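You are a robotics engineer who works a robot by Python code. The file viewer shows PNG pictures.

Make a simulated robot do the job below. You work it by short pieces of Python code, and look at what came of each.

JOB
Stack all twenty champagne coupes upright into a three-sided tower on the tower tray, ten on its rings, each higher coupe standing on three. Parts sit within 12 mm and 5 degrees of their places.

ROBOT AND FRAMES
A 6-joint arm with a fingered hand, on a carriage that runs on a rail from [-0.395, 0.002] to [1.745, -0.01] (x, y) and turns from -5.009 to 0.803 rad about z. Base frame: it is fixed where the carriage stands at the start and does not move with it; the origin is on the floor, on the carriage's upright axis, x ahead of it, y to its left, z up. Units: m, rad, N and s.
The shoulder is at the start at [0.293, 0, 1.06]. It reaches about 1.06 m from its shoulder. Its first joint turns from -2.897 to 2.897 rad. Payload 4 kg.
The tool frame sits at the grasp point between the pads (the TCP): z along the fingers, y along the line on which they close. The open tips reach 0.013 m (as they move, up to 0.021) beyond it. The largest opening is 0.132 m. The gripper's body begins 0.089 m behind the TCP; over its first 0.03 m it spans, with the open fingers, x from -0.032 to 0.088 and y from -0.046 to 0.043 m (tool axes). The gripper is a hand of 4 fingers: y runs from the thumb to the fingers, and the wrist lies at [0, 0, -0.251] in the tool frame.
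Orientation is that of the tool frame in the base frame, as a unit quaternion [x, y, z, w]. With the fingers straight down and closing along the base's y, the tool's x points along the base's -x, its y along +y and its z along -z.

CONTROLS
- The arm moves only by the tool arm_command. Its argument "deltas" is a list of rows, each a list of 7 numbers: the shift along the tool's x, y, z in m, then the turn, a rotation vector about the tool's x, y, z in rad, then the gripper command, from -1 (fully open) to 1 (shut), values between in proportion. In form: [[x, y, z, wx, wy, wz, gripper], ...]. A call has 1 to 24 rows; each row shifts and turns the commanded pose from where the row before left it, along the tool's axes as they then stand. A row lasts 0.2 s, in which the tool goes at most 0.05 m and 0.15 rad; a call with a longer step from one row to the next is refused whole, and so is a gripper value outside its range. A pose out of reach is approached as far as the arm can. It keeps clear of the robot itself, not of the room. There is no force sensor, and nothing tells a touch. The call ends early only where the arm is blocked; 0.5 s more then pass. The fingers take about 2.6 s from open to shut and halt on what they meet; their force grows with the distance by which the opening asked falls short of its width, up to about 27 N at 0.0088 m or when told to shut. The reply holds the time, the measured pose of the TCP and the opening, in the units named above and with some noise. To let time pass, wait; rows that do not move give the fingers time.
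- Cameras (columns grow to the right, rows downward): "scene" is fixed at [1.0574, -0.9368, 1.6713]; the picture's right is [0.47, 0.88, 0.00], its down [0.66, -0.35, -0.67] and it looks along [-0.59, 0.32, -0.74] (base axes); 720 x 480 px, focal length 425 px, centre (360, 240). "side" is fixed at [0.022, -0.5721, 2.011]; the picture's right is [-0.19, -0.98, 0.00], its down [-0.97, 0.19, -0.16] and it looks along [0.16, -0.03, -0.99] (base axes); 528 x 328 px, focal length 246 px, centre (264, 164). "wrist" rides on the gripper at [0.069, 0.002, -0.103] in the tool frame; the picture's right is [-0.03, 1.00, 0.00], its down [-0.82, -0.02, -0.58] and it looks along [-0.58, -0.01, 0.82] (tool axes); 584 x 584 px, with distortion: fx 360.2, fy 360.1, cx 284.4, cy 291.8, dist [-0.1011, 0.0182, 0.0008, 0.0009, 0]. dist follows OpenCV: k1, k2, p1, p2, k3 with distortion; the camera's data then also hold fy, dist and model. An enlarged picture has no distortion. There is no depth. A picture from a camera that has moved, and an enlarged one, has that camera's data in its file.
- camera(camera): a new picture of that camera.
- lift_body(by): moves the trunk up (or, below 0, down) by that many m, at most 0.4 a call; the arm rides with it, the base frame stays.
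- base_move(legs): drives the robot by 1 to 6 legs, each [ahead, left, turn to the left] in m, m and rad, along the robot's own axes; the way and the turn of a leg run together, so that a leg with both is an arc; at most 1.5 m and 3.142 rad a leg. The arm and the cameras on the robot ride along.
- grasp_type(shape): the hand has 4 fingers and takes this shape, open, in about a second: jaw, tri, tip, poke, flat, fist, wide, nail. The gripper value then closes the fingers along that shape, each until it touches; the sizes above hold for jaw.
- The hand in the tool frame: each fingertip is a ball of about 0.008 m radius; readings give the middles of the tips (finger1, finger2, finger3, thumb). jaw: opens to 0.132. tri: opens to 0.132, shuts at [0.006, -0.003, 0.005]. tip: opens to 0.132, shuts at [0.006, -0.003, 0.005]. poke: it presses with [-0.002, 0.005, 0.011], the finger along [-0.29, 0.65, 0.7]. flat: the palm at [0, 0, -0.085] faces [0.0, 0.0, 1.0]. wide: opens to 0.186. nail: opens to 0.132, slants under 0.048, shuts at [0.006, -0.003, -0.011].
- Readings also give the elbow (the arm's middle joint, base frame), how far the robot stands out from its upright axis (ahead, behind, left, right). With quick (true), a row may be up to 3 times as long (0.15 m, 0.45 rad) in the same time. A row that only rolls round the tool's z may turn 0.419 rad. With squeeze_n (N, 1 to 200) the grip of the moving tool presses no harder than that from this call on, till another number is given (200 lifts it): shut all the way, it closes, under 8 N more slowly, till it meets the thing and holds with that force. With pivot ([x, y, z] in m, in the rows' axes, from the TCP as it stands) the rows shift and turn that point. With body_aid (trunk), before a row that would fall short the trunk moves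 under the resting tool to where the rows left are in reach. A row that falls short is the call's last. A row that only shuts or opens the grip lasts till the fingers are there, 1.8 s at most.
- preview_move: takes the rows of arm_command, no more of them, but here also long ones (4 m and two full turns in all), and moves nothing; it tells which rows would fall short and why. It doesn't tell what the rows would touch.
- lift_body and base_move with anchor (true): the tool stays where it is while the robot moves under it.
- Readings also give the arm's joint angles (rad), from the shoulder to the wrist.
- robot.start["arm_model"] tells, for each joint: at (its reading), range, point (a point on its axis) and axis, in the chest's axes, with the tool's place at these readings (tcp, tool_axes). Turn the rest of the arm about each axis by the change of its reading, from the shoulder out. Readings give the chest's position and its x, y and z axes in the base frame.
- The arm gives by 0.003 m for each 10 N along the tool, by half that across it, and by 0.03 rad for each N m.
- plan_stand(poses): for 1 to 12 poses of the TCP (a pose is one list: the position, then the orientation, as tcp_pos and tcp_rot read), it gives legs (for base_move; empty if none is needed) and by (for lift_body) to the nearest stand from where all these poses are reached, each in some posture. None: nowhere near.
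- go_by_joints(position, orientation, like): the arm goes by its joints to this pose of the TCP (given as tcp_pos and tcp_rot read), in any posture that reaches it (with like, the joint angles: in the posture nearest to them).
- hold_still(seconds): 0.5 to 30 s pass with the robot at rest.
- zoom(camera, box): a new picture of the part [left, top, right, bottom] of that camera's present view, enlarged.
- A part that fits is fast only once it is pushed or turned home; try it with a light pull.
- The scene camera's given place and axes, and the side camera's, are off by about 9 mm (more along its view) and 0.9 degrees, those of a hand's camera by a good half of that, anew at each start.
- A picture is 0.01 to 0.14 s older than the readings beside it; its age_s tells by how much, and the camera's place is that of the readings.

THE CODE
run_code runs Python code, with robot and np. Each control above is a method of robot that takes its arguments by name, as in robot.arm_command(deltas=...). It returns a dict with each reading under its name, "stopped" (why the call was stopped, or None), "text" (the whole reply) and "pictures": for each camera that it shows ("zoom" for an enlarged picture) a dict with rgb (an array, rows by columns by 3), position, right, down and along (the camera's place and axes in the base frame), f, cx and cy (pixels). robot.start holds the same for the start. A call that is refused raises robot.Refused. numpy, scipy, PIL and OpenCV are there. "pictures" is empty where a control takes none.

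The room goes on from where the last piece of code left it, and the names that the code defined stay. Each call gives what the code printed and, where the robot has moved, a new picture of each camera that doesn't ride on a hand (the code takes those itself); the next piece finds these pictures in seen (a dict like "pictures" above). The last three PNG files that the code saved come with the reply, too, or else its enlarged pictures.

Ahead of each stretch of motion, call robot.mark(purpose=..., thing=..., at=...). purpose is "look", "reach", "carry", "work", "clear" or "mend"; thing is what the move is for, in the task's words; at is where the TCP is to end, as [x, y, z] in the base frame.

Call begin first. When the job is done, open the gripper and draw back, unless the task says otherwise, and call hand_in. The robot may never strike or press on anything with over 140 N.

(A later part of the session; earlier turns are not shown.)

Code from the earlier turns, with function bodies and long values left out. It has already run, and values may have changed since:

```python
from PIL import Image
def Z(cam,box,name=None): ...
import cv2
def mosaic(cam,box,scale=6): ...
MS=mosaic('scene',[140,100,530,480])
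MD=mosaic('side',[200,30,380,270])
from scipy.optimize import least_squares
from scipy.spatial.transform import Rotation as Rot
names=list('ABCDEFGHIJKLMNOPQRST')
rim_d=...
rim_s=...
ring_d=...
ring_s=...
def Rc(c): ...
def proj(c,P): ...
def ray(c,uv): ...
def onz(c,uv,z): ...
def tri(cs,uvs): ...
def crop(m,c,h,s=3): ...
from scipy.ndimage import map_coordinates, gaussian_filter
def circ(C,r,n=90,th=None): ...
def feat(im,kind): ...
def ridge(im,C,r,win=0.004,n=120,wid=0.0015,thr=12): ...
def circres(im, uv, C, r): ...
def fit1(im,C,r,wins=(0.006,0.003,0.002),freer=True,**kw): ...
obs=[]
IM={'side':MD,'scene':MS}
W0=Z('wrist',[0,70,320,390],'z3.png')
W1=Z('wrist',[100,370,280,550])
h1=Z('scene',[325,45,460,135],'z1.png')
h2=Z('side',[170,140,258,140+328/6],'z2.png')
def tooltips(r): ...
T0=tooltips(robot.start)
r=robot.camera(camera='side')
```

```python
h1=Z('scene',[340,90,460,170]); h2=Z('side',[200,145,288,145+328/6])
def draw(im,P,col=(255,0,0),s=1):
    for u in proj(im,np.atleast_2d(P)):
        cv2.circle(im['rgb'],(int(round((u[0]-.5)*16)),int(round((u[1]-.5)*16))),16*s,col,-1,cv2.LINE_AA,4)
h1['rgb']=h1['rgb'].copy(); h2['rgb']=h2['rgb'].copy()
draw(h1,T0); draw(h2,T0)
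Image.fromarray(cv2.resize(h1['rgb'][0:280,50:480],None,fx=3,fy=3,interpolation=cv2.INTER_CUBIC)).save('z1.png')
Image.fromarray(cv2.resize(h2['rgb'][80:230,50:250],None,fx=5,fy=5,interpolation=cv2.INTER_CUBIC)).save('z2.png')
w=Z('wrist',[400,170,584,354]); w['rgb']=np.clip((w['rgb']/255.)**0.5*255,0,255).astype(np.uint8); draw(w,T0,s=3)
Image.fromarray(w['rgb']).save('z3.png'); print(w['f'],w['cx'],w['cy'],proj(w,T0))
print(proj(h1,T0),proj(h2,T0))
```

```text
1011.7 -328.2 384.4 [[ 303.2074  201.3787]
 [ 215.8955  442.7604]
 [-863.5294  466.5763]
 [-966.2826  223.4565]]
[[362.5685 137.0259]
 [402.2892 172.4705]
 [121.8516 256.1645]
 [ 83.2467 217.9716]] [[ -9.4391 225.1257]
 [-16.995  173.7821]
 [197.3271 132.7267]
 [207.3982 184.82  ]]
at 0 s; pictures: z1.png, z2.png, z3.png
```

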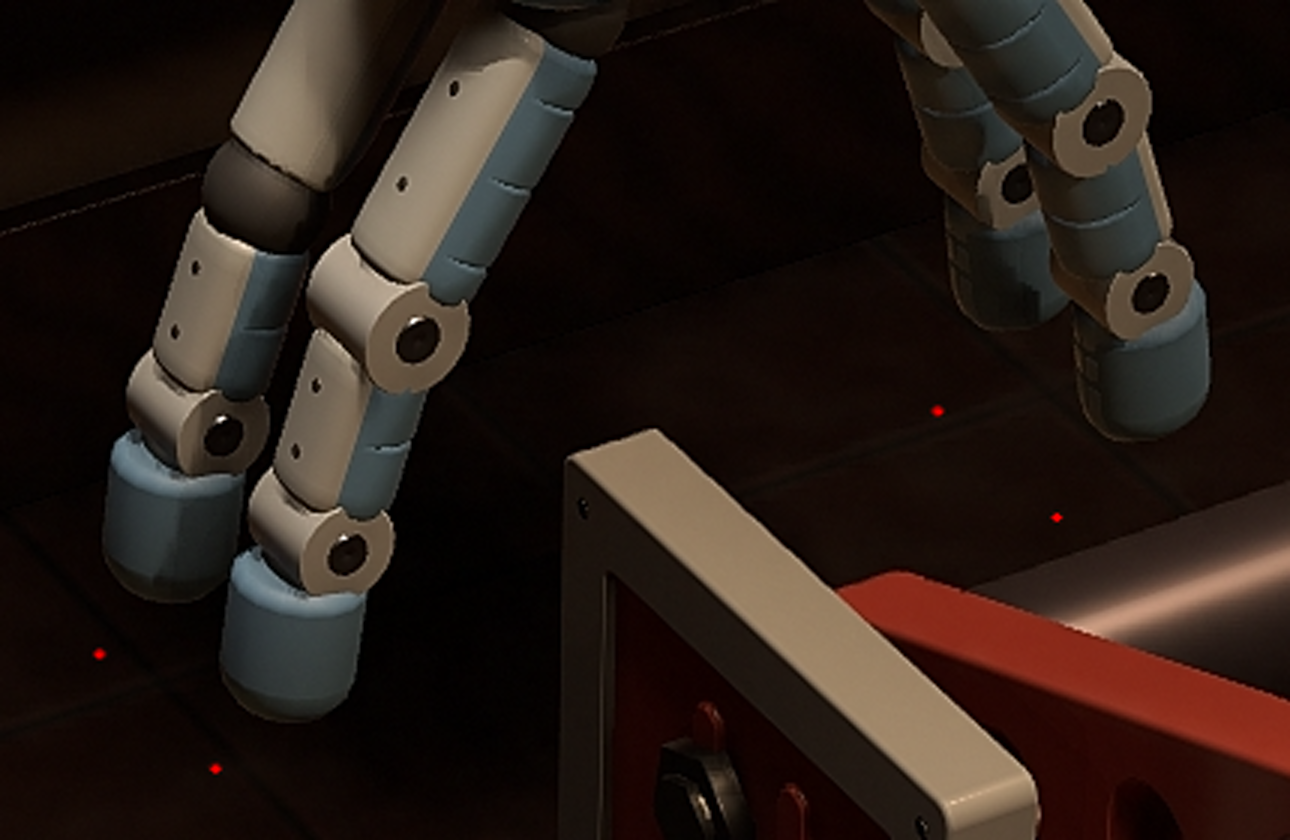

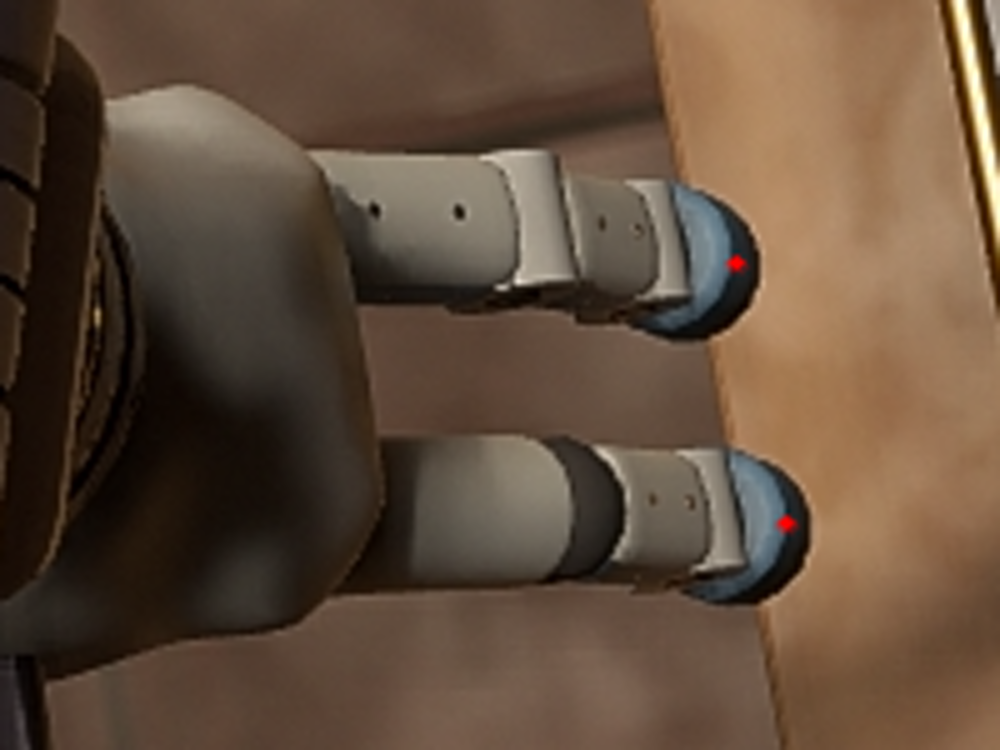

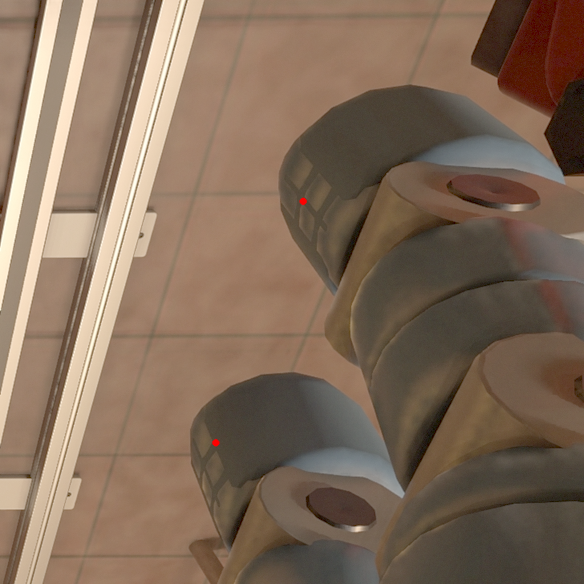

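```python
def adj(c,x):
    # x: shift in camera axes (3), rotation in camera axes (3)
    R=Rc(c); R2=R@Rot.from_rotvec(x[3:6]).as_matrix()
    d={k:v for k,v in c.items()}; d['position']=np.array(c['position'])+R@x[:3]
    d['right'],d['down'],d['along']=R2.T; return d
def lattice(cx,cy,a,p):
    idx=[(0,3),(1,2),(2,1),(3,0),(0,2),(1,1),(2,0),(0,1),(1,0),(0,0)]
    P=np.array([[j+0.5*i-1.5,-(i-1)*np.sqrt(3)/2] for i,j in idx])*p
    c,s=np.cos(a),np.sin(a); return P@np.array([[c,s],[-s,c]])+[cx,cy]
print(lattice(0.32,-0.625,0,0.09))
IM.update(W0=W0,W1=W1); CAM={'side':'side','scene':'scene','W0':'w0','W1':'w0'}
rim0={n:tri([MD,MS],[a,b])[0] for n,a,b in zip(names,rim_d,rim_s)}
for n,uv in ((9,(258,148)),(7,(294,293)),(4,(323,404)),(0,(345,493)),(8,(153,228)),(5,(204,354)),(1,(238,451))):
    o=fit1(W0,onz(W0,np.array(uv,float),0.763),0.0365); print(n,o[0],o[1],len(o[2]),o[3]); obs.append(('W0',n,o[2]))
for n,uv in (('F',(160,272)),('E',(391,287)),('B',(251,432)),('A',(438,408))):
    o=fit1(W1,onz(W1,np.array(uv,float),0.847),0.0425,wins=(0.008,0.004,0.003)); print(n,o[0],o[1],len(o[2]),o[3]); obs.append(('W1',n,o[2]))
ptobs=[]
for i,uv in zip((3,2,1,0),((170,543),(288,661),(1143,380),(1012,272))): ptobs.append(('scene',h1,T0[i],np.array(uv)/3+[50,0],0.002))
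for i,uv in zip((2,3),((685,261),(735,527))): ptobs.append(('side',h2,T0[i],np.array(uv)/5+[50,80],0.0015))
def BA(obs,ptobs,verbose=True):
    wk=sorted({CAM[o[0]] for o in obs if CAM[o[0]][0]=='w'})
    def unpack(x):
        d=dict(scene=x[0:6],side=x[6:12],he=x[12:18],lat=x[18:22],zring=x[22],rring=x[23],zrim=x[24],rrim=dict(scene=x[25],side=x[26],w=x[27]),rims=dict(zip(names,x[28:68].reshape(20,2))))
        d['w']={k:x[68+6*i:74+6*i] for i,k in enumerate(wk)}; return d
    x0=np.r_[np.zeros(18),0.32,-0.625,0,0.09,0.763,0.0365,0.847,0.0425,0.0425,0.0425,np.array([rim0[n][:2] for n in names]).ravel(),np.zeros(6*len(wk))]
    sub=[(k,n,uv[np.linspace(0,len(uv)-1,12).astype(int)]) for k,n,uv in obs]
    def res(x):
        d=unpack(x); L=lattice(*d['lat']); out=[]; cams={}
        for k,n,uv in sub:
            c=CAM[k]
            if k not in cams:
                im={a:IM[k][a] for a in ('position','right','down','along','f','cx','cy')}
                cams[k]=adj(im,d[c]) if c[0]!='w' else adj(im,d['he']+d['w'][c])
            if isinstance(n,str): C=np.r_[d['rims'][n],d['zrim']]; r=d['rrim'][c if c[0]!='w' else 'w']; sg=0.0008
            else: C=np.r_[L[n],d['zring']]; r=d['rring']; sg=0.0003
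            cm=cams[k]; sc=cm['f']/np.linalg.norm(C-cm['position'])
            out.append(circres(cm,uv,C,r)/sc/sg)
        for c,im,P,uv,sg in ptobs:
            cm=adj(im,d[c] if c[0]!='w' else d['he']); sc=cm['f']/np.linalg.norm(P-cm['position']); out.append((proj(cm,P)-uv)/sc/sg)
        pr=np.array([.006,.006,.011,.011,.011,.011])
        out+= [d['scene']/pr,d['side']/pr,d['he']/pr/0.55]+[d['w'][k]/np.array([.0005]*3+[.0015]*3) for k in wk]
        out.append([(d['rrim'][a]-0.0425)/0.0003 for a in ('scene','side','w')])
        return np.concatenate(out)
    o=least_squares(res,x0,x_scale=1e-3,loss='soft_l1',f_scale=2); d=unpack(o.x)
    cov=np.linalg.inv(o.jac.T@o.jac); sd=unpack(np.sqrt(np.diag(cov)))
    if verbose:
        print('rms',np.sqrt(np.mean(o.fun**2)))
        for k in ('scene','side','he','lat','zring','rring','zrim','rrim','w'): print(k,d[k],'+-',sd[k] if k!='w' else '')
    return d
import time; t=time.time(); B=BA(obs,ptobs); print(time.time()-t)
for n in names: print(n,B['rims'][n])
```

```text
[[ 0.455  -0.5471]
 [ 0.41   -0.625 ]
 [ 0.365  -0.7029]
 [ 0.32   -0.7809]
 [ 0.365  -0.5471]
 [ 0.32   -0.625 ]
 [ 0.275  -0.7029]
 [ 0.275  -0.5471]
 [ 0.23   -0.625 ]
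 [ 0.185  -0.5471]]
9 [ 0.1796 -0.5521  0.763 ] 0.035516634532092285 108 0.0002858531176858377
7 [ 0.2676 -0.5532  0.763 ] 0.03571808112551942 115 0.00018073003583756134
4 [ 0.3561 -0.5542  0.763 ] 0.0358180651575494 120 0.00016199691536455968
0 [ 0.4449 -0.5552  0.763 ] 0.03585606375890559 120 0.0001616877570075626
8 [ 0.2219 -0.6289  0.763 ] 0.0355787473484382 75 0.0003638639694524286
5 [ 0.3107 -0.6297  0.763 ] 0.03559326269448986 84 0.0002253904447523996
1 [ 0.3992 -0.6312  0.763 ] 0.035964262500737816 68 0.00017218710711726717
F [ 0.6019 -0.6253  0.847 ] 0.04218015046908044 71 0.0002152568582391125
E [ 0.6198 -0.5116  0.847 ] 0.04231036299754299 105 0.00027367665930194766
B [ 0.777  -0.6156  0.847 ] 0.042337039007813076 119 0.00032336535380712904
A [ 0.7499 -0.5017  0.847 ] 0.042493445624482734 119 0.000277208529706422
rms 0.49447737639242717
scene [-0.0019  0.006   0.0077 -0.0072 -0.0129  0.0178] +- [0.0042 0.0015 0.0042 0.0005 0.0028 0.0031]
side [0.0003 0.0052 0.0127 0.0038 0.0052 0.0087] +- [0.0015 0.0015 0.0036 0.001  0.0012 0.0041]
he [-0.0011  0.0005  0.0071  0.0051 -0.0028 -0.0114] +- [0.0011 0.0013 0.0012 0.0017 0.0028 0.0037]
lat [ 0.32   -0.6383 -0.0013  0.0902] +- [0.0012 0.0012 0.0041 0.0003]
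zring 0.7496938919275119 +- 0.0016057803465799308
rring 0.03658674190546421 +- 0.00013240121088317917
zrim 0.8386014816783248 +- 0.001417247553784802
rrim {'scene': np.float64(0.04246870953639071), 'side': np.float64(0.04248744232233361), 'w': np.float64(0.04245137560701662)} +- {'scene': np.float64(0.00015738971821314813), 'side': np.float64(0.00015676761125929292), 'w': np.float64(0.00018188465131856808)}
w {'w0': array([-0.    ,  0.    ,  0.    ,  0.0003, -0.0002, -0.0005])} +- 
40.53548860549927
A [ 0.7538 -0.5007]
B [ 0.784 -0.615]
C [ 0.7564 -0.8127]
D [ 0.7267 -0.9405]
E [ 0.6251 -0.5118]
F [ 0.6103 -0.6268]
G [ 0.6108 -0.7548]
H [ 0.5884 -0.8727]
I [ 0.4444 -0.7984]
J [ 0.4195 -0.9576]
K [ 0.254  -0.9614]
L [ 0.1837 -0.7703]
M [ 0.0255 -0.8959]
N [ 0.0227 -0.7464]
O [ 0.0302 -0.6381]
P [ 0.018  -0.5157]
Q [-0.1161 -0.8594]
R [-0.0911 -0.7463]
S [-0.1292 -0.6406]
T [-0.1616 -0.5126]
at 0 s; pictures: none, as the robot has not moved
```

```python
def cal(im,cam):
    return adj(im,B['he'] if cam=='wrist' else B[cam])
cS,cD,cW1=cal(MS,'scene'),cal(MD,'side'),cal(W1,'wrist')
def edgepts(im,C,r,kind='green',win=0.004,n=120,thr=8):
    F=feat(im,kind); uv=proj(im,circ(C,r,n)); c0=proj(im,C)
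    t=np.roll(uv,-1,0)-np.roll(uv,1,0); nn=np.stack([t[:,1],-t[:,0]],-1); nn/=np.linalg.norm(nn,axis=1,keepdims=True)
    nn*=np.sign(((uv-c0)*nn).sum(1))[:,None]
    sc=im['f']/np.linalg.norm(C-im['position']); s=np.arange(-win*sc,win*sc,0.25)
    def samp(off):
        q=uv[:,None,:]+nn[:,None,:]*(s+off)[None,:,None]; return map_coordinates(F,[q[...,1]-0.5,q[...,0]-0.5],order=1,mode='nearest')
    v=samp(-1)-samp(1); k=v.argmax(1); ok=(v.max(1)>thr)&(k>0)&(k<len(s)-1)
    return (uv+nn*s[k][:,None])[ok]
for n in 'PLOKJEF':
    xy=B['rims'][n]; z,r=0.745,0.033
    for w in (0.008,0.003):
        uv=edgepts(cS,np.r_[xy,z],r,win=w)
        o=least_squares(lambda x: circres(cS,uv,np.r_[xy,x[0]],x[1]),[z,r],loss='cauchy',f_scale=0.7,x_scale=1e-3); z,r=o.x
    print(n,z,r,len(uv))
for a,b in zip([(72,176),(1017,1224),(290,1378)],[(1138,838),(30,260),(533,101)]): print(*tri([cD,cS],[np.array(a,float),2.*np.array(b)]))
# rectified side views through the axis
def section(im,xy,z0=0.73,z1=0.87,hw=0.06,res=0.0002):
    d=np.r_[xy,0]-im['position']; u=np.array([d[1],-d[0],0]); u/=np.linalg.norm(u)
    a=np.arange(-hw,hw,res); z=np.arange(z1,z0,-res)
    P=np.r_[xy,0]+a[None,:,None]*u+z[:,None,None]*np.array([0,0,1.])
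    uv=proj(im,P).astype(np.float32)-0.5
    o=cv2.remap(im['rgb'],uv[...,0],uv[...,1],cv2.INTER_CUBIC)
    for zz in np.arange(z0,z1,0.01):
        y=int((z1-zz)/res); cv2.line(o,(0,y),(12,y),(255,255,255),1); cv2.putText(o,'%.2f'%zz,(14,y+4),0,0.4,(255,255,255),1)
    for aa in np.arange(-0.05,0.051,0.01):
        x=int((aa+hw)/res); cv2.line(o,(x,0),(x,12),(255,255,255),1)
    return o
w=cal(Z('wrist',[170,385,287,502]),'wrist')
Image.fromarray(np.hstack([section(w,B['rims']['E']),section(cS,B['rims']['T'])])).save('z1.png')
# radial profile of the rim from above
for n in 'OP':
    C=np.r_[B['rims'][n],B['zrim']]; rs=np.arange(0.039,0.0465,0.0005)
    print(n,[(round(r*1e3,1),int(np.median(map_coordinates(cD['rgb'][...,0].astype(float),(proj(cD,circ(C,r))[:,::-1]-0.5).T,order=1)))) for r in rs])
```

```text
P 0.7423085784960115 0.03393327256262592 117
L 0.7424683666354511 0.033972018495515614 120
O 0.7424469788059064 0.033978235545266924 117
K 0.7424199115326688 0.03381983136448622 118
J 0.7419482370953849 0.033520861580078165 113
E 0.7425732573327015 0.03379612120039787 107
F 0.7429005814634683 0.03384930568708731 106
[ 0.8645 -0.453   0.7393] [np.float64(0.0008759754329899105), np.float64(0.0008759754329898395)]
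[-0.2234 -1.0607  0.7422] [np.float64(0.000214123320946277), np.float64(0.00021412332094631868)]
[-0.2228 -0.4505  0.7398] [np.float64(0.0011163275935000526), np.float64(0.0011163275934998813)]
O [(np.float64(39.0), 124), (np.float64(39.5), 106), (np.float64(40.0), 76), (np.float64(40.5), 48), (np.float64(41.0), 50), (np.float64(41.5), 88), (np.float64(42.0), 149), (np.float64(42.5), 196), (np.float64(43.0), 167), (np.float64(43.5), 122), (np.float64(44.0), 126), (np.float64(44.5), 145), (np.float64(45.0), 147), (np.float64(45.5), 147), (np.float64(46.0), 146)]
P [(np.float64(39.0), 122), (np.float64(39.5), 106), (np.float64(40.0), 71), (np.float64(40.5), 47), (np.float64(41.0), 50), (np.float64(41.5), 79), (np.float64(42.0), 141), (np.float64(42.5), 195), (np.float64(43.0), 157), (np.float64(43.5), 109), (np.float64(44.0), 122), (np.float64(44.5), 140), (np.float64(45.0), 143), (np.float64(45.5), 142), (np.float64(46.0), 142)]
at 0 s; pictures: z1.png
```

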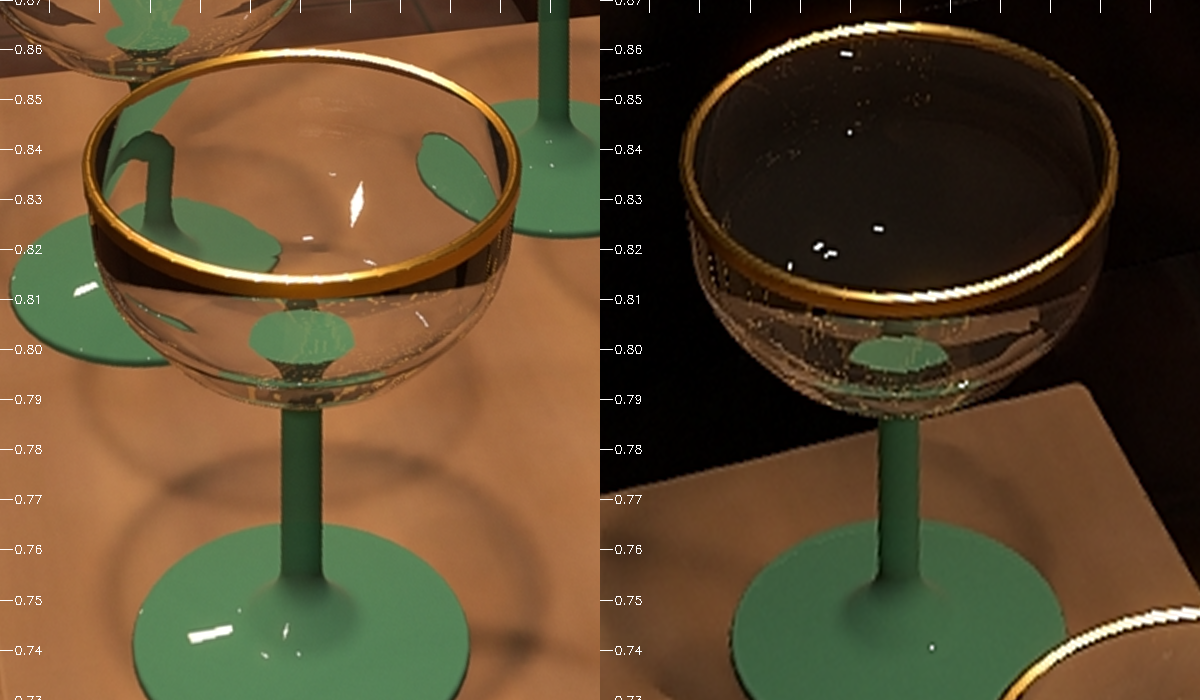

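```python
a=Z('side',[70,150,246,150+328/3],'z1.png'); b=Z('scene',[420,60,660,220],'z2.png')
ca,cb=cal(a,'side'),cal(b,'scene')
def quat(psi):
    x=np.array([np.cos(psi),np.sin(psi),0]); z=np.array([0,0,-1.]); return Rot.from_matrix(np.array([x,np.cross(z,x),z]).T)
def pose(p,psi): return list(map(float,p))+list(map(float,quat(np.radians(psi)).as_quat()))
L0=lattice(*B['lat']); print(L0)
r=robot.plan_stand(poses=[pose([*B['rims'][n],0.836],-90) for n in 'LJDAB']+[pose([*L0[i],0.845],-90) for i in (0,4,9,3)]+[pose([*B['rims']['D'],0.96],-90)]); print(r['text'])
r=robot.plan_stand(poses=[pose([*B['rims'][n],0.836],-90) for n in 'JDAEKQTP']+[pose([*L0[i],0.845],-90) for i in (4,7)]+[pose([*B['rims'][n],0.96],-90) for n in 'DQ']); print(r['text'])
```

```text
[[ 0.4554 -0.5603]
 [ 0.4102 -0.6384]
 [ 0.365  -0.7164]
 [ 0.3198 -0.7945]
 [ 0.3652 -0.5602]
 [ 0.32   -0.6383]
 [ 0.2748 -0.7163]
 [ 0.275  -0.5601]
 [ 0.2298 -0.6381]
 [ 0.1848 -0.56  ]]
legs: [[0.3805, -0.0021, 0.0], [0.0, 0.0, -1.047]]
by: 0.0
legs: None
by: None
at 0 s; pictures: scene, side, z1.png, z2.png
```

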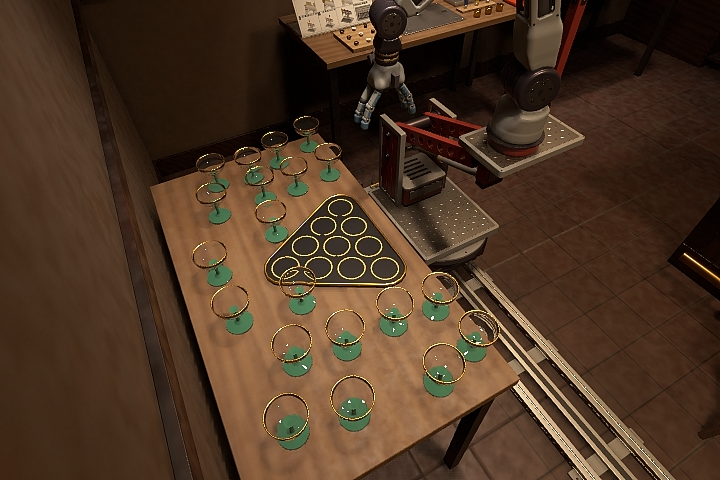

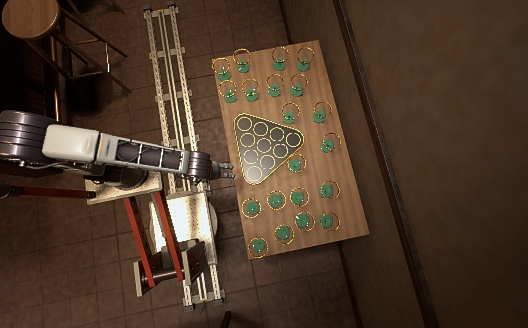

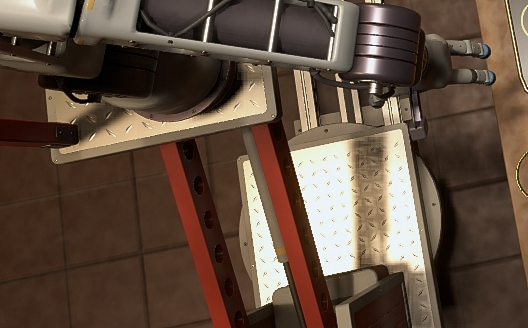

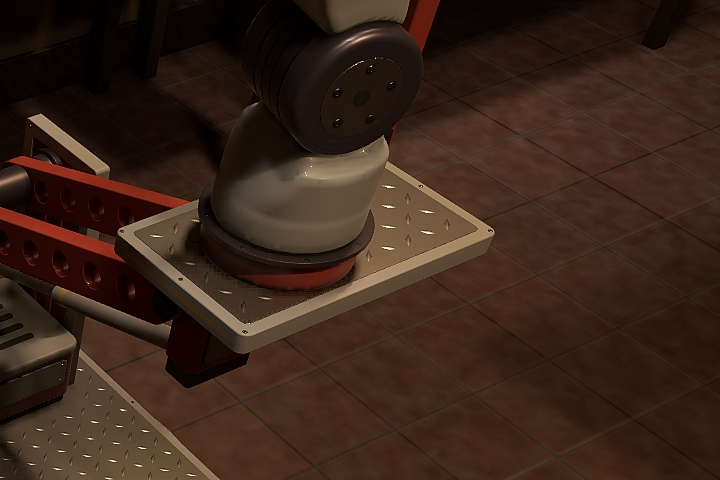

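```python
P,e=tri([ca,cb],[np.array([280,121.]),np.array([116,229.])]); print(P,e)
C1=onz(cb,np.array([[244,338.],[496,230.]]),P[2]); print(C1)
for h in (-50,-55,-60):
    print(h,Rot.from_euler('z',h,degrees=True).apply(C1))
src='''
def wrap(a): return (a+180)%360-180
def gcmd(w): return float(np.clip(1-2*w/0.132,-1,1))
def yaw_of(q):
    x=Rot.from_quat(q).as_matrix()[:,0]; return np.degrees(np.arctan2(x[1],x[0]))
def tilt_of(q):
    z=Rot.from_quat(q).as_matrix()[:,2]; return np.degrees(z[:2])
def rows_from(p0,R0,seq):
    rows=[];p=np.array(p0,float);R=R0
    for q,psi,w in seq:
        R2=quat(np.radians(psi)); d=R.inv().apply(np.asarray(q)-p); rv=(R.inv()*R2).as_rotvec()
        assert np.linalg.norm(d)<=0.05 and np.linalg.norm(rv)<=0.15,(d,rv)
        rows.append([*map(float,d),*map(float,rv),gcmd(w)]); p=np.array(q,float);R=R2
    return rows
def plan(wps,vmax=0.047,acc=0.02,wmax=8.2,vend=0.006,v0=0.012):
    # wps: list of (pos, psi, width, corner radius, speed cap of the leg that ends here); first is the start
    pts=[np.r_[w[0],w[1],w[2]] for w in wps]; n=len(pts); D=[];cap=[]
    ln=[max(np.linalg.norm(pts[i+1][:3]-pts[i][:3]),1e-9) for i in range(n-1)]
    rad=[0]+[min(wps[i][3],ln[i-1]*(0.5 if i>1 else 1),ln[i]*(0.5 if i<n-2 else 1)) for i in range(1,n-1)]+[0]
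    for i in range(n-1):
        a=pts[i]+(pts[i+1]-pts[i])*rad[i]/ln[i]; b=pts[i+1]-(pts[i+1]-pts[i])*rad[i+1]/ln[i]
        c=min(wps[i+1][4],vmax)
        for t in np.linspace(0,1,60,endpoint=False): D.append(a+(b-a)*t);cap.append(c)
        if i<n-2 and rad[i+1]>0:
            e=pts[i+1]+(pts[i+2]-pts[i+1])*rad[i+1]/ln[i+1]; c2=min(wps[i+2][4],vmax)
            for t in np.linspace(0,1,40,endpoint=False): D.append((1-t)**2*b+2*t*(1-t)*pts[i+1]+t*t*e);cap.append(c+(c2-c)*t)
    D.append(pts[-1]);cap.append(cap[-1]);D=np.array(D);cap=np.array(cap)
    ds=np.maximum(np.linalg.norm(np.diff(D[:,:3],axis=0),axis=1),np.abs(np.diff(D[:,3]))/wmax*vmax)+1e-9
    v=cap.copy(); v[0]=min(v[0],v0); v[-1]=min(v[-1],vend)
    for i in range(1,len(v)): v[i]=min(v[i],np.sqrt(v[i-1]**2+2*acc*ds[i-1]))
    for i in range(len(v)-2,-1,-1): v[i]=min(v[i],np.sqrt(v[i+1]**2+2*acc*ds[i]))
    T=np.r_[0,np.cumsum(ds/(0.5*(v[1:]+v[:-1])))]; N=int(np.ceil(T[-1]))
    out=np.array([np.interp(np.linspace(0,T[-1],N+1)[1:],T,D[:,k]) for k in range(5)]).T
    return [(o[:3],o[3],o[4]) for o in out]
class S: pass
LOG=[]
def show(r,tag=''):
    e=np.array(r['tcp_pos'])-ST.p
    print(tag,'t',r['time_s'],'err mm',np.round(e*1e3,1),'yaw',round(wrap(yaw_of(r['tcp_rot'])-ST.psi),2),'tilt',np.round(tilt_of(r['tcp_rot']),2),'w',r['width'],'q',r['joint angles'],'chest',r['chest position'],'stopped',r['stopped'])
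def run(seq,tag='',**kw):
    while seq:
        part,seq=seq[:24],seq[24:]
        r=robot.arm_command(deltas=rows_from(ST.p,ST.R,part),**kw)
        ST.p=np.array(part[-1][0],float);ST.psi=part[-1][1];ST.R=quat(np.radians(ST.psi));ST.w=part[-1][2];ST.r=r
        LOG.append((tag,ST.p.copy(),ST.psi,{k:v for k,v in r.items() if k not in('pictures','text')})); show(r,tag)
        if r['stopped'] or np.linalg.norm(np.array(r['tcp_pos'])-ST.p)>0.005:
            print(r['text']); raise RuntimeError('short')
    return r
def prev(seq):
    r=robot.preview_move(deltas=rows_from(ST.p,ST.R,seq[:24])); return r['text']
def sync(r,psi_near):
    ST.p=np.array(r['tcp_pos']);ST.R=Rot.from_quat(r['tcp_rot']);ST.psi=psi_near+wrap(yaw_of(r['tcp_rot'])-psi_near);ST.r=r
'''
exec(src); ST=S(); sync(robot.start,-180); ST.w=0.132
# finger clearance at each pick, by hand yaw
def clear_at(xy,psi,others,w=0.104):
    a=np.radians(psi); X=np.array([np.cos(a),np.sin(a)]);Y=np.array([-X[1],X[0]])
    tips=np.array([xy+sx*0.018*X+sy*(w/2+0.008)*Y for sx in(-1,1) for sy in(-1,1)])
    if len(others)==0: return 1
    return np.min(np.linalg.norm(tips[:,None]-np.array(others)[None],axis=2))-0.0437-0.0105
left=list(names)
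for n in 'LIJHDCGFBA':
    left.remove(n); print(n,[int(1e3*clear_at(B['rims'][n],p,[B['rims'][m] for m in left])) for p in range(-180,0,15)])
```

```text
[ 0.1798 -0.1302  0.856 ] [np.float64(0.0035424855094873466), np.float64(0.003542485509487347)]
[[ 0.3875 -0.129   0.856 ]
 [ 0.3813  0.218   0.856 ]]
-50 [[ 0.1503 -0.3797  0.856 ]
 [ 0.4121 -0.152   0.856 ]]
-55 [[ 0.1166 -0.3914  0.856 ]
 [ 0.3973 -0.1873  0.856 ]]
-60 [[ 0.082  -0.4001  0.856 ]
 [ 0.3794 -0.2212  0.856 ]]
L [86, 77, 62, 51, 46, 47, 47, 46, 52, 64, 79, 90]
I [45, 45, 49, 45, 48, 45, 46, 54, 55, 49, 44, 45]
J [98, 90, 74, 61, 51, 48, 52, 48, 50, 59, 71, 85]
H [3, 4, 13, 27, 39, 37, 38, 36, 20, 8, 3, 6]
D [14, 16, 25, 39, 55, 71, 59, 43, 29, 18, 14, 18]
C [73, 58, 46, 40, 40, 41, 40, 45, 57, 71, 83, 84]
G [16, 11, 14, 24, 38, 54, 70, 55, 38, 24, 14, 11]
F [0, 0, 7, 20, 36, 52, 52, 36, 20, 7, 0, 0]
B [1, 6, 1, 4, 15, 30, 46, 62, 46, 29, 15, 4]
A [66, 61, 45, 29, 18, 12, 14, 13, 13, 21, 34, 50]
at 0 s; pictures: none, as the robot has not moved
```

```python
robot.mark(purpose='reach',thing='champagne coupe',at=[0.184,-0.770,0.838])
r=robot.base_move(legs=[[0.36,-0.002,0],[0,0,-0.90]]); print(r['text'])
sync(r,-230); print(ST.p,ST.psi)
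w=robot.camera(camera='wrist')['pictures']['wrist']; Image.fromarray(w['rgb']).save('z1.png')
```

```text
time_s: 4.7
tcp_pos: [0.1501, -0.3887, 1.0211]
tcp_rot: [0.436, 0.9, 0.0, 0.0]
width: 0.1319
shape: jaw
fingertips: [[0.0176, 0.0747, 0.0055], [-0.0179, 0.0745, 0.0049], [-0.0181, -0.0735, 0.0039], [0.0183, -0.0741, 0.0049]]
joint angles: [1.855, 0.14, 0.0, 2.1, 0.0, 0.902, 2.857]
elbow: [0.4488, -0.2701, 1.4759]
trunk travel left (down, up): [-0.375, 0.253]
robot x, y, heading: [0.3587, -0.0033, -0.905]
stands out: [1.11, 0.715, 1.345, 0.85]
chest position: [0.539, -0.2324, 1.0595]
chest axes: [[0.6193, -0.7852, 0.0], [0.7852, 0.6193, 0.0], [0.0, 0.0, 1.0]]
[ 0.1501 -0.3887  1.0211] -231.69522044119253
at 5 s; pictures: scene, side, z1.png
```

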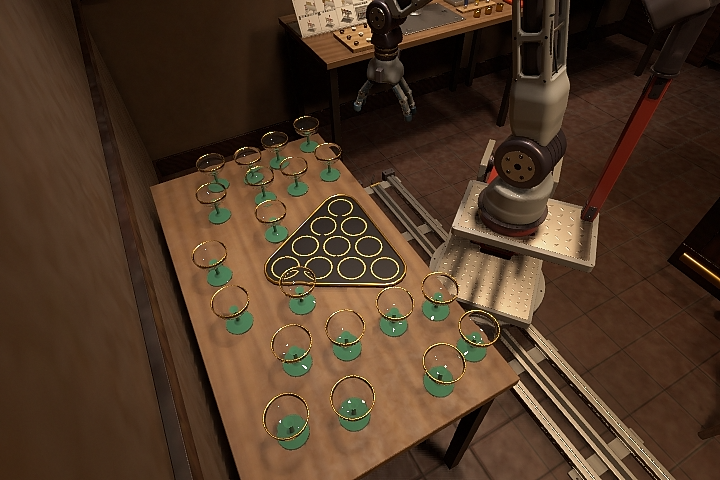

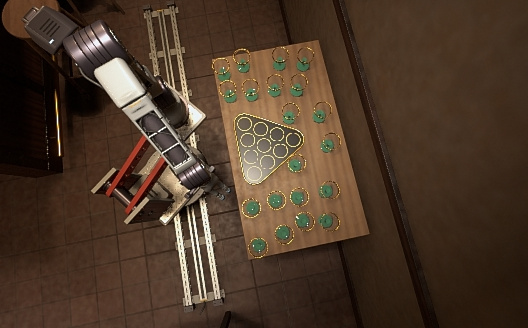

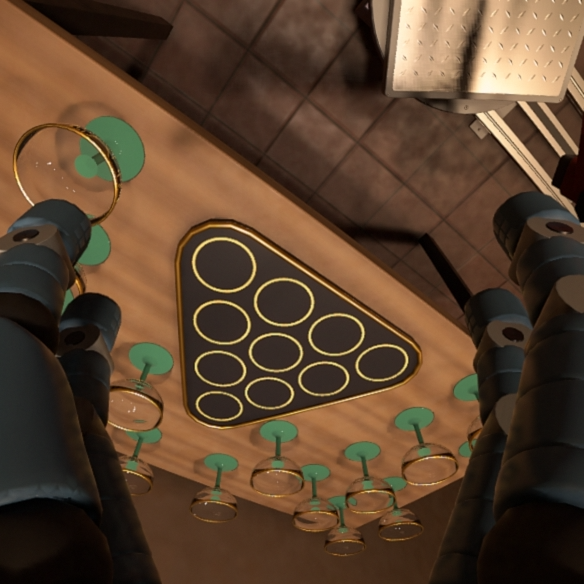

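```python
def addview(key,boxes,rings=(),rims=(),minpts=45):
    L=lattice(*B['lat']); done=set()
    for j,bx in enumerate(boxes):
        im=Z('wrist',bx); k=key+'_%d'%j; IM[k]=im; CAM[k]=key; c=cal(im,'wrist')
        for n in list(rings)+list(rims):
            if n in done: continue
            C=np.r_[B['rims'][n],B['zrim']] if isinstance(n,str) else np.r_[L[n],B['zring']]; r=0.0425 if isinstance(n,str) else 0.0366
            uv=proj(c,circ(C,r,24))
            if ((uv>0)&(uv<584)).all(1).mean()<0.8: continue
            o=fit1(c,C,r,wins=(0.006,0.003,0.002),freer=False)
            if o is None or len(o[2])<minpts: continue
            print(k,n,np.round((o[0]-C)[:2]*1e3,1),len(o[2]),round(o[3]*1e3,2)); obs.append((k,n,o[2])); done.add(n)
addview('w1',[[170,200,430,460],[0,90,160,250],[95,370,295,570],[270,380,470,580]],rings=range(10),rims='PLJIGFHCB')
B=BA(obs,ptobs)
```

```text
w1_0 0 [-0.7 -1. ] 120 0.11
w1_0 1 [-0.9 -1. ] 120 0.08
w1_0 2 [-1.  -0.9] 120 0.09
w1_0 3 [-1.2 -0.9] 120 0.08
w1_0 4 [-0.7 -1. ] 120 0.09
w1_0 5 [-0.9 -0.9] 120 0.06
w1_0 6 [-1.1 -0.9] 120 0.09
w1_0 7 [-0.8 -0.9] 120 0.09
w1_0 8 [-1.  -0.9] 120 0.08
w1_0 9 [-1.  -0.9] 120 0.1
w1_1 P [-1.2 -1. ] 95 0.14
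w1_2 L [-0.4 -1.4] 57 0.21
w1_2 J [-1.2 -1. ] 100 0.15
w1_3 G [-0.8 -1.3] 93 0.17
w1_3 F [-0.5 -1.2] 90 0.13
w1_3 H [-1.1 -1.1] 86 0.14
w1_3 C [-1.2 -1.2] 102 0.14
rms 0.4626121552340007
scene [-0.0009  0.0057  0.0083 -0.0072 -0.0136  0.0172] +- [0.0041 0.0015 0.0041 0.0005 0.0026 0.003 ]
side [0.0003 0.0054 0.0128 0.0036 0.005  0.0078] +- [0.0015 0.0015 0.0035 0.001  0.0012 0.0039]
he [-0.0007 -0.0005  0.0073  0.0044 -0.0024 -0.0127] +- [0.0007 0.001  0.0011 0.0011 0.0025 0.0034]
lat [ 0.3197 -0.6379 -0.0004  0.0902] +- [0.0012 0.0011 0.0039 0.0003]
zring 0.7494585519707196 +- 0.00148614044697141
rring 0.03658778673210706 +- 0.00012589876390566387
zrim 0.8384189425832255 +- 0.0013152934544459192
rrim {'scene': np.float64(0.042468601857484765), 'side': np.float64(0.0424844841264769), 'w': np.float64(0.04248643332134234)} +- {'scene': np.float64(0.00015111871316871343), 'side': np.float64(0.0001503322366722006), 'w': np.float64(0.00015724181665102192)}
w {'w0': array([-0.0002,  0.0001, -0.0001,  0.0006, -0.0005, -0.0003]), 'w1': array([ 0.0002, -0.0002,  0.0001, -0.0003,  0.0004, -0.0002])} +-
at 5 s; pictures: 097_zoom.png, 098_zoom.png, 099_zoom.png
```

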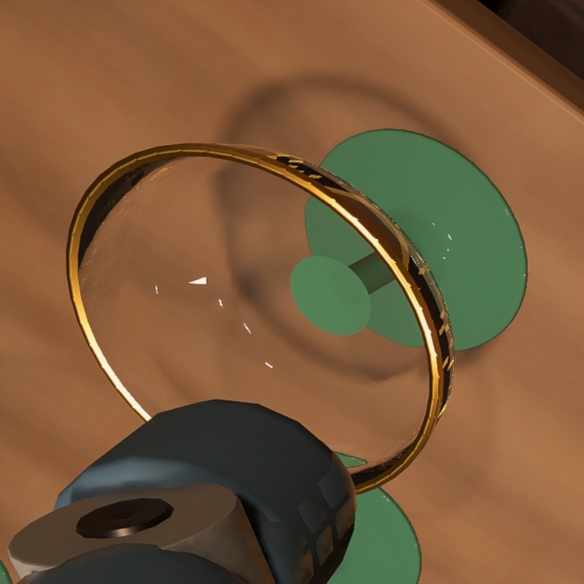

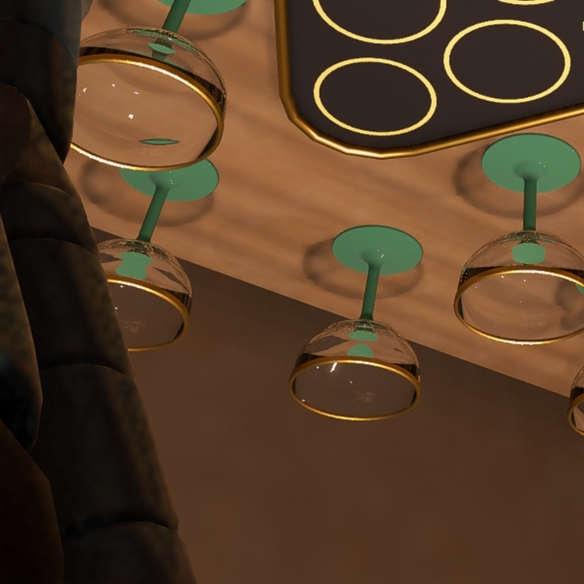

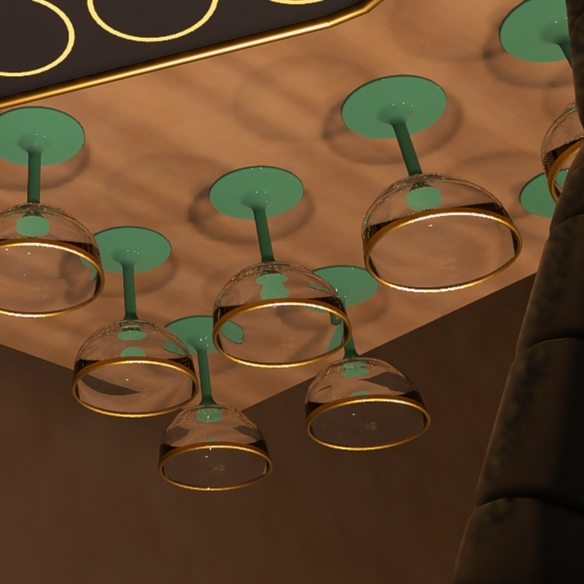

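```python
WO=0.104
xy=B['rims']['L']
robot.mark(purpose='reach',thing='champagne coupe',at=[*map(float,xy),0.838])
seq=plan([(ST.p,ST.psi,ST.w,0,1),([*xy,0.93],-150,WO,0.045,1),([*xy,0.882],-150,WO,0,0.03)])
print(len(seq),prev(seq))
r=run(seq,'hoverL'); print(r['fingertips'], r['pictures'].keys())
w=robot.camera(camera='wrist')['pictures']['wrist']; Image.fromarray(w['rgb']).save('z1.png')
```

```text
13 every row is in reach
fingertips at the last pose, as now bent (base frame): [[0.132, -0.715, 0.877], [0.163, -0.697, 0.877], [0.237, -0.825, 0.877], [0.206, -0.843, 0.877]]
hoverL t 7.7 err mm [ 1.2 -0.4  0.1] yaw 0.27 tilt [-0.11 -0.03] w 0.1025 q [1.25, 0.773, 0.0, 1.47, -0.003, 0.899, 2.035] chest [0.539, -0.2324, 1.0596] stopped None
[[0.0177, 0.0587, 0.0048], [-0.0182, 0.0587, 0.005], [-0.0185, -0.0597, 0.0047], [0.0179, -0.0599, 0.0065]] dict_keys([])
at 8 s; pictures: scene, side, z1.png
```

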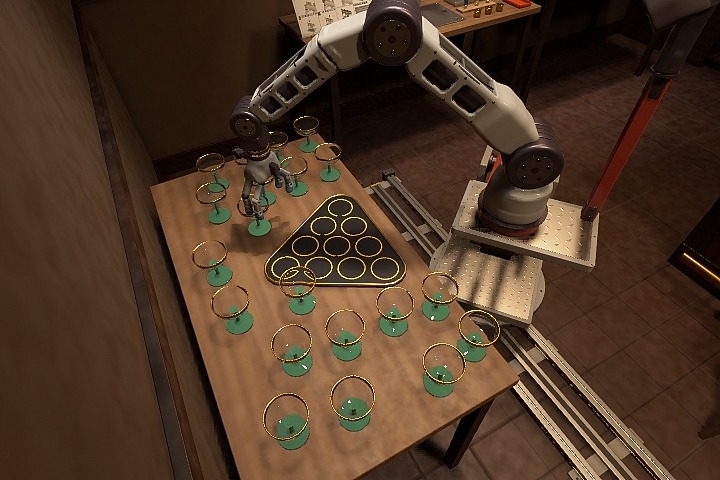

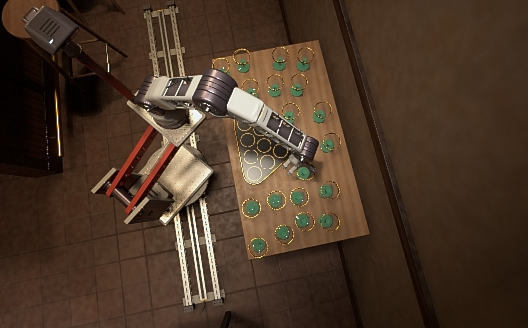

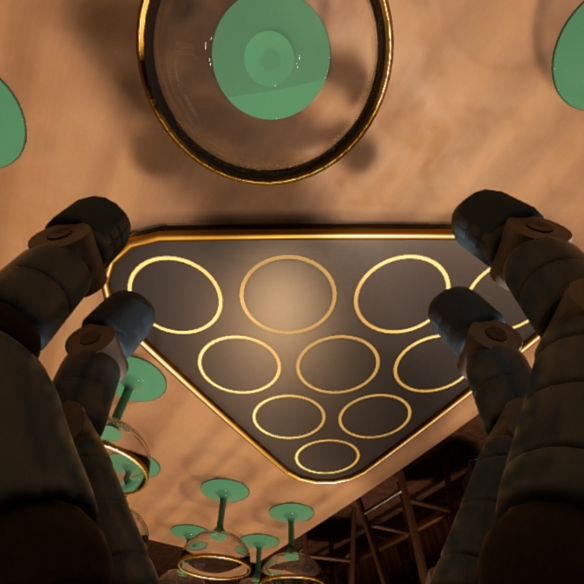

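```python
for s_ in seq: print(s_[0],round(s_[1],1),round(s_[2],3))
print(r['text'])
MS2=mosaic('scene',[140,100,530,480]); MD2=mosaic('side',[200,30,380,270])
Image.fromarray(MS2['rgb'][:1200,200:1600]).save('z1.png'); Image.fromarray(MD2['rgb'][400:1400]).save('z2.png')
for n in names:
    C=np.r_[B['rims'][n],B['zrim']]; out=[]
    for im in (cal(MS2,'scene'),cal(MD2,'side')):
        o=fit1(im,C,0.0425,freer=False); out.append(None if o is None else (np.round((o[0]-C)[:2]*1e3,1),len(o[2])))
    print(n,out)
```

```text
[ 0.1515 -0.4051  1.0172] -228.2 0.131
[ 0.1542 -0.4357  1.0099] -221.6 0.129
[ 0.1574 -0.4717  1.0013] -213.9 0.126
[ 0.1606 -0.5077  0.9927] -206.2 0.123
[ 0.1637 -0.5437  0.9841] -198.5 0.121
[ 0.1669 -0.5796  0.9755] -190.8 0.118
[ 0.17   -0.6156  0.9669] -183.1 0.115
[ 0.1732 -0.6516  0.9583] -175.4 0.113
[ 0.1764 -0.6876  0.9497] -167.7 0.11
[ 0.1795 -0.7236  0.9411] -160.0 0.107
[ 0.1824 -0.7565  0.9245] -152.9 0.105
[ 0.1835 -0.7693  0.8965] -150.2 0.104
[ 0.1836 -0.7701  0.882 ] -150.0 0.104
time_s: 7.7
tcp_pos: [0.1848, -0.7705, 0.8821]
tcp_rot: [-0.261, 0.965, 0.0, -0.001]
width: 0.1025
shape: jaw
fingertips: [[0.0177, 0.0587, 0.0048], [-0.0182, 0.0587, 0.005], [-0.0185, -0.0597, 0.0047], [0.0179, -0.0599, 0.0065]]
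joint angles: [1.25, 0.773, 0.0, 1.47, -0.003, 0.899, 2.035]
elbow: [0.3644, -0.5074, 1.3385]
joints allow a turn about the tool's z of: [0.873, -5.061]
trunk travel left (down, up): [-0.375, 0.253]
robot x, y, heading: [0.3587, -0.0033, -0.906]
stands out: [1.11, 0.715, 1.345, 0.85]
chest position: [0.539, -0.2324, 1.0596]
chest axes: [[0.6191, -0.7853, 0.0], [0.7853, 0.6191, 0.0], [0.0, 0.0, 1.0]]
A [(array([-0. ,  0.1]), 120), (array([-0.1,  0. ]), 87)]
B [(array([-0.,  0.]), 120), (array([-0.1, -0.1]), 119)]
C [(array([-0., -0.]), 120), (array([-0.1, -0. ]), 111)]
D [(array([ 0., -0.]), 120), (array([0., 0.]), 90)]
E [(array([ 0.1, -0.1]), 106), None]
F [(array([-0.1,  0. ]), 115), (array([-0.1,  0.1]), 98)]
G [(array([-0.1, -0. ]), 118), (array([-0.1,  0. ]), 120)]
H [(array([-0., -0.]), 120), (array([-0. , -0.1]), 114)]
I [(array([-0.1, -0. ]), 114), (array([ 0.1, -0. ]), 120)]
J [(array([0., 0.]), 95), (array([0., 0.]), 108)]
K [(array([-0.1, -0. ]), 91), (array([-0.,  0.]), 109)]
L [(array([-1. , -5.3]), 16), (array([ 6.7, -2.1]), 19)]
M [(array([0., 0.]), 94), (array([ 0., -0.]), 109)]
N [(array([0.1, 0. ]), 27), (array([ 0., -0.]), 120)]
O [(array([-0. ,  0.2]), 86), (array([-0.2, -0.1]), 120)]
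P [(array([0., 0.]), 106), (array([-0. , -0.1]), 120)]
Q [(array([ 0.1, -0.1]), 105), (array([-0.,  0.]), 103)]
R [(array([ 3.6, -0.9]), 24), (array([-0.1,  0. ]), 115)]
S [(array([ 0.1, -0.1]), 75), (array([-0. , -0.1]), 116)]
T [(array([ 0.2, -0.1]), 119), (array([-0. ,  0.1]), 120)]
at 8 s; pictures: z1.png, z2.png
```

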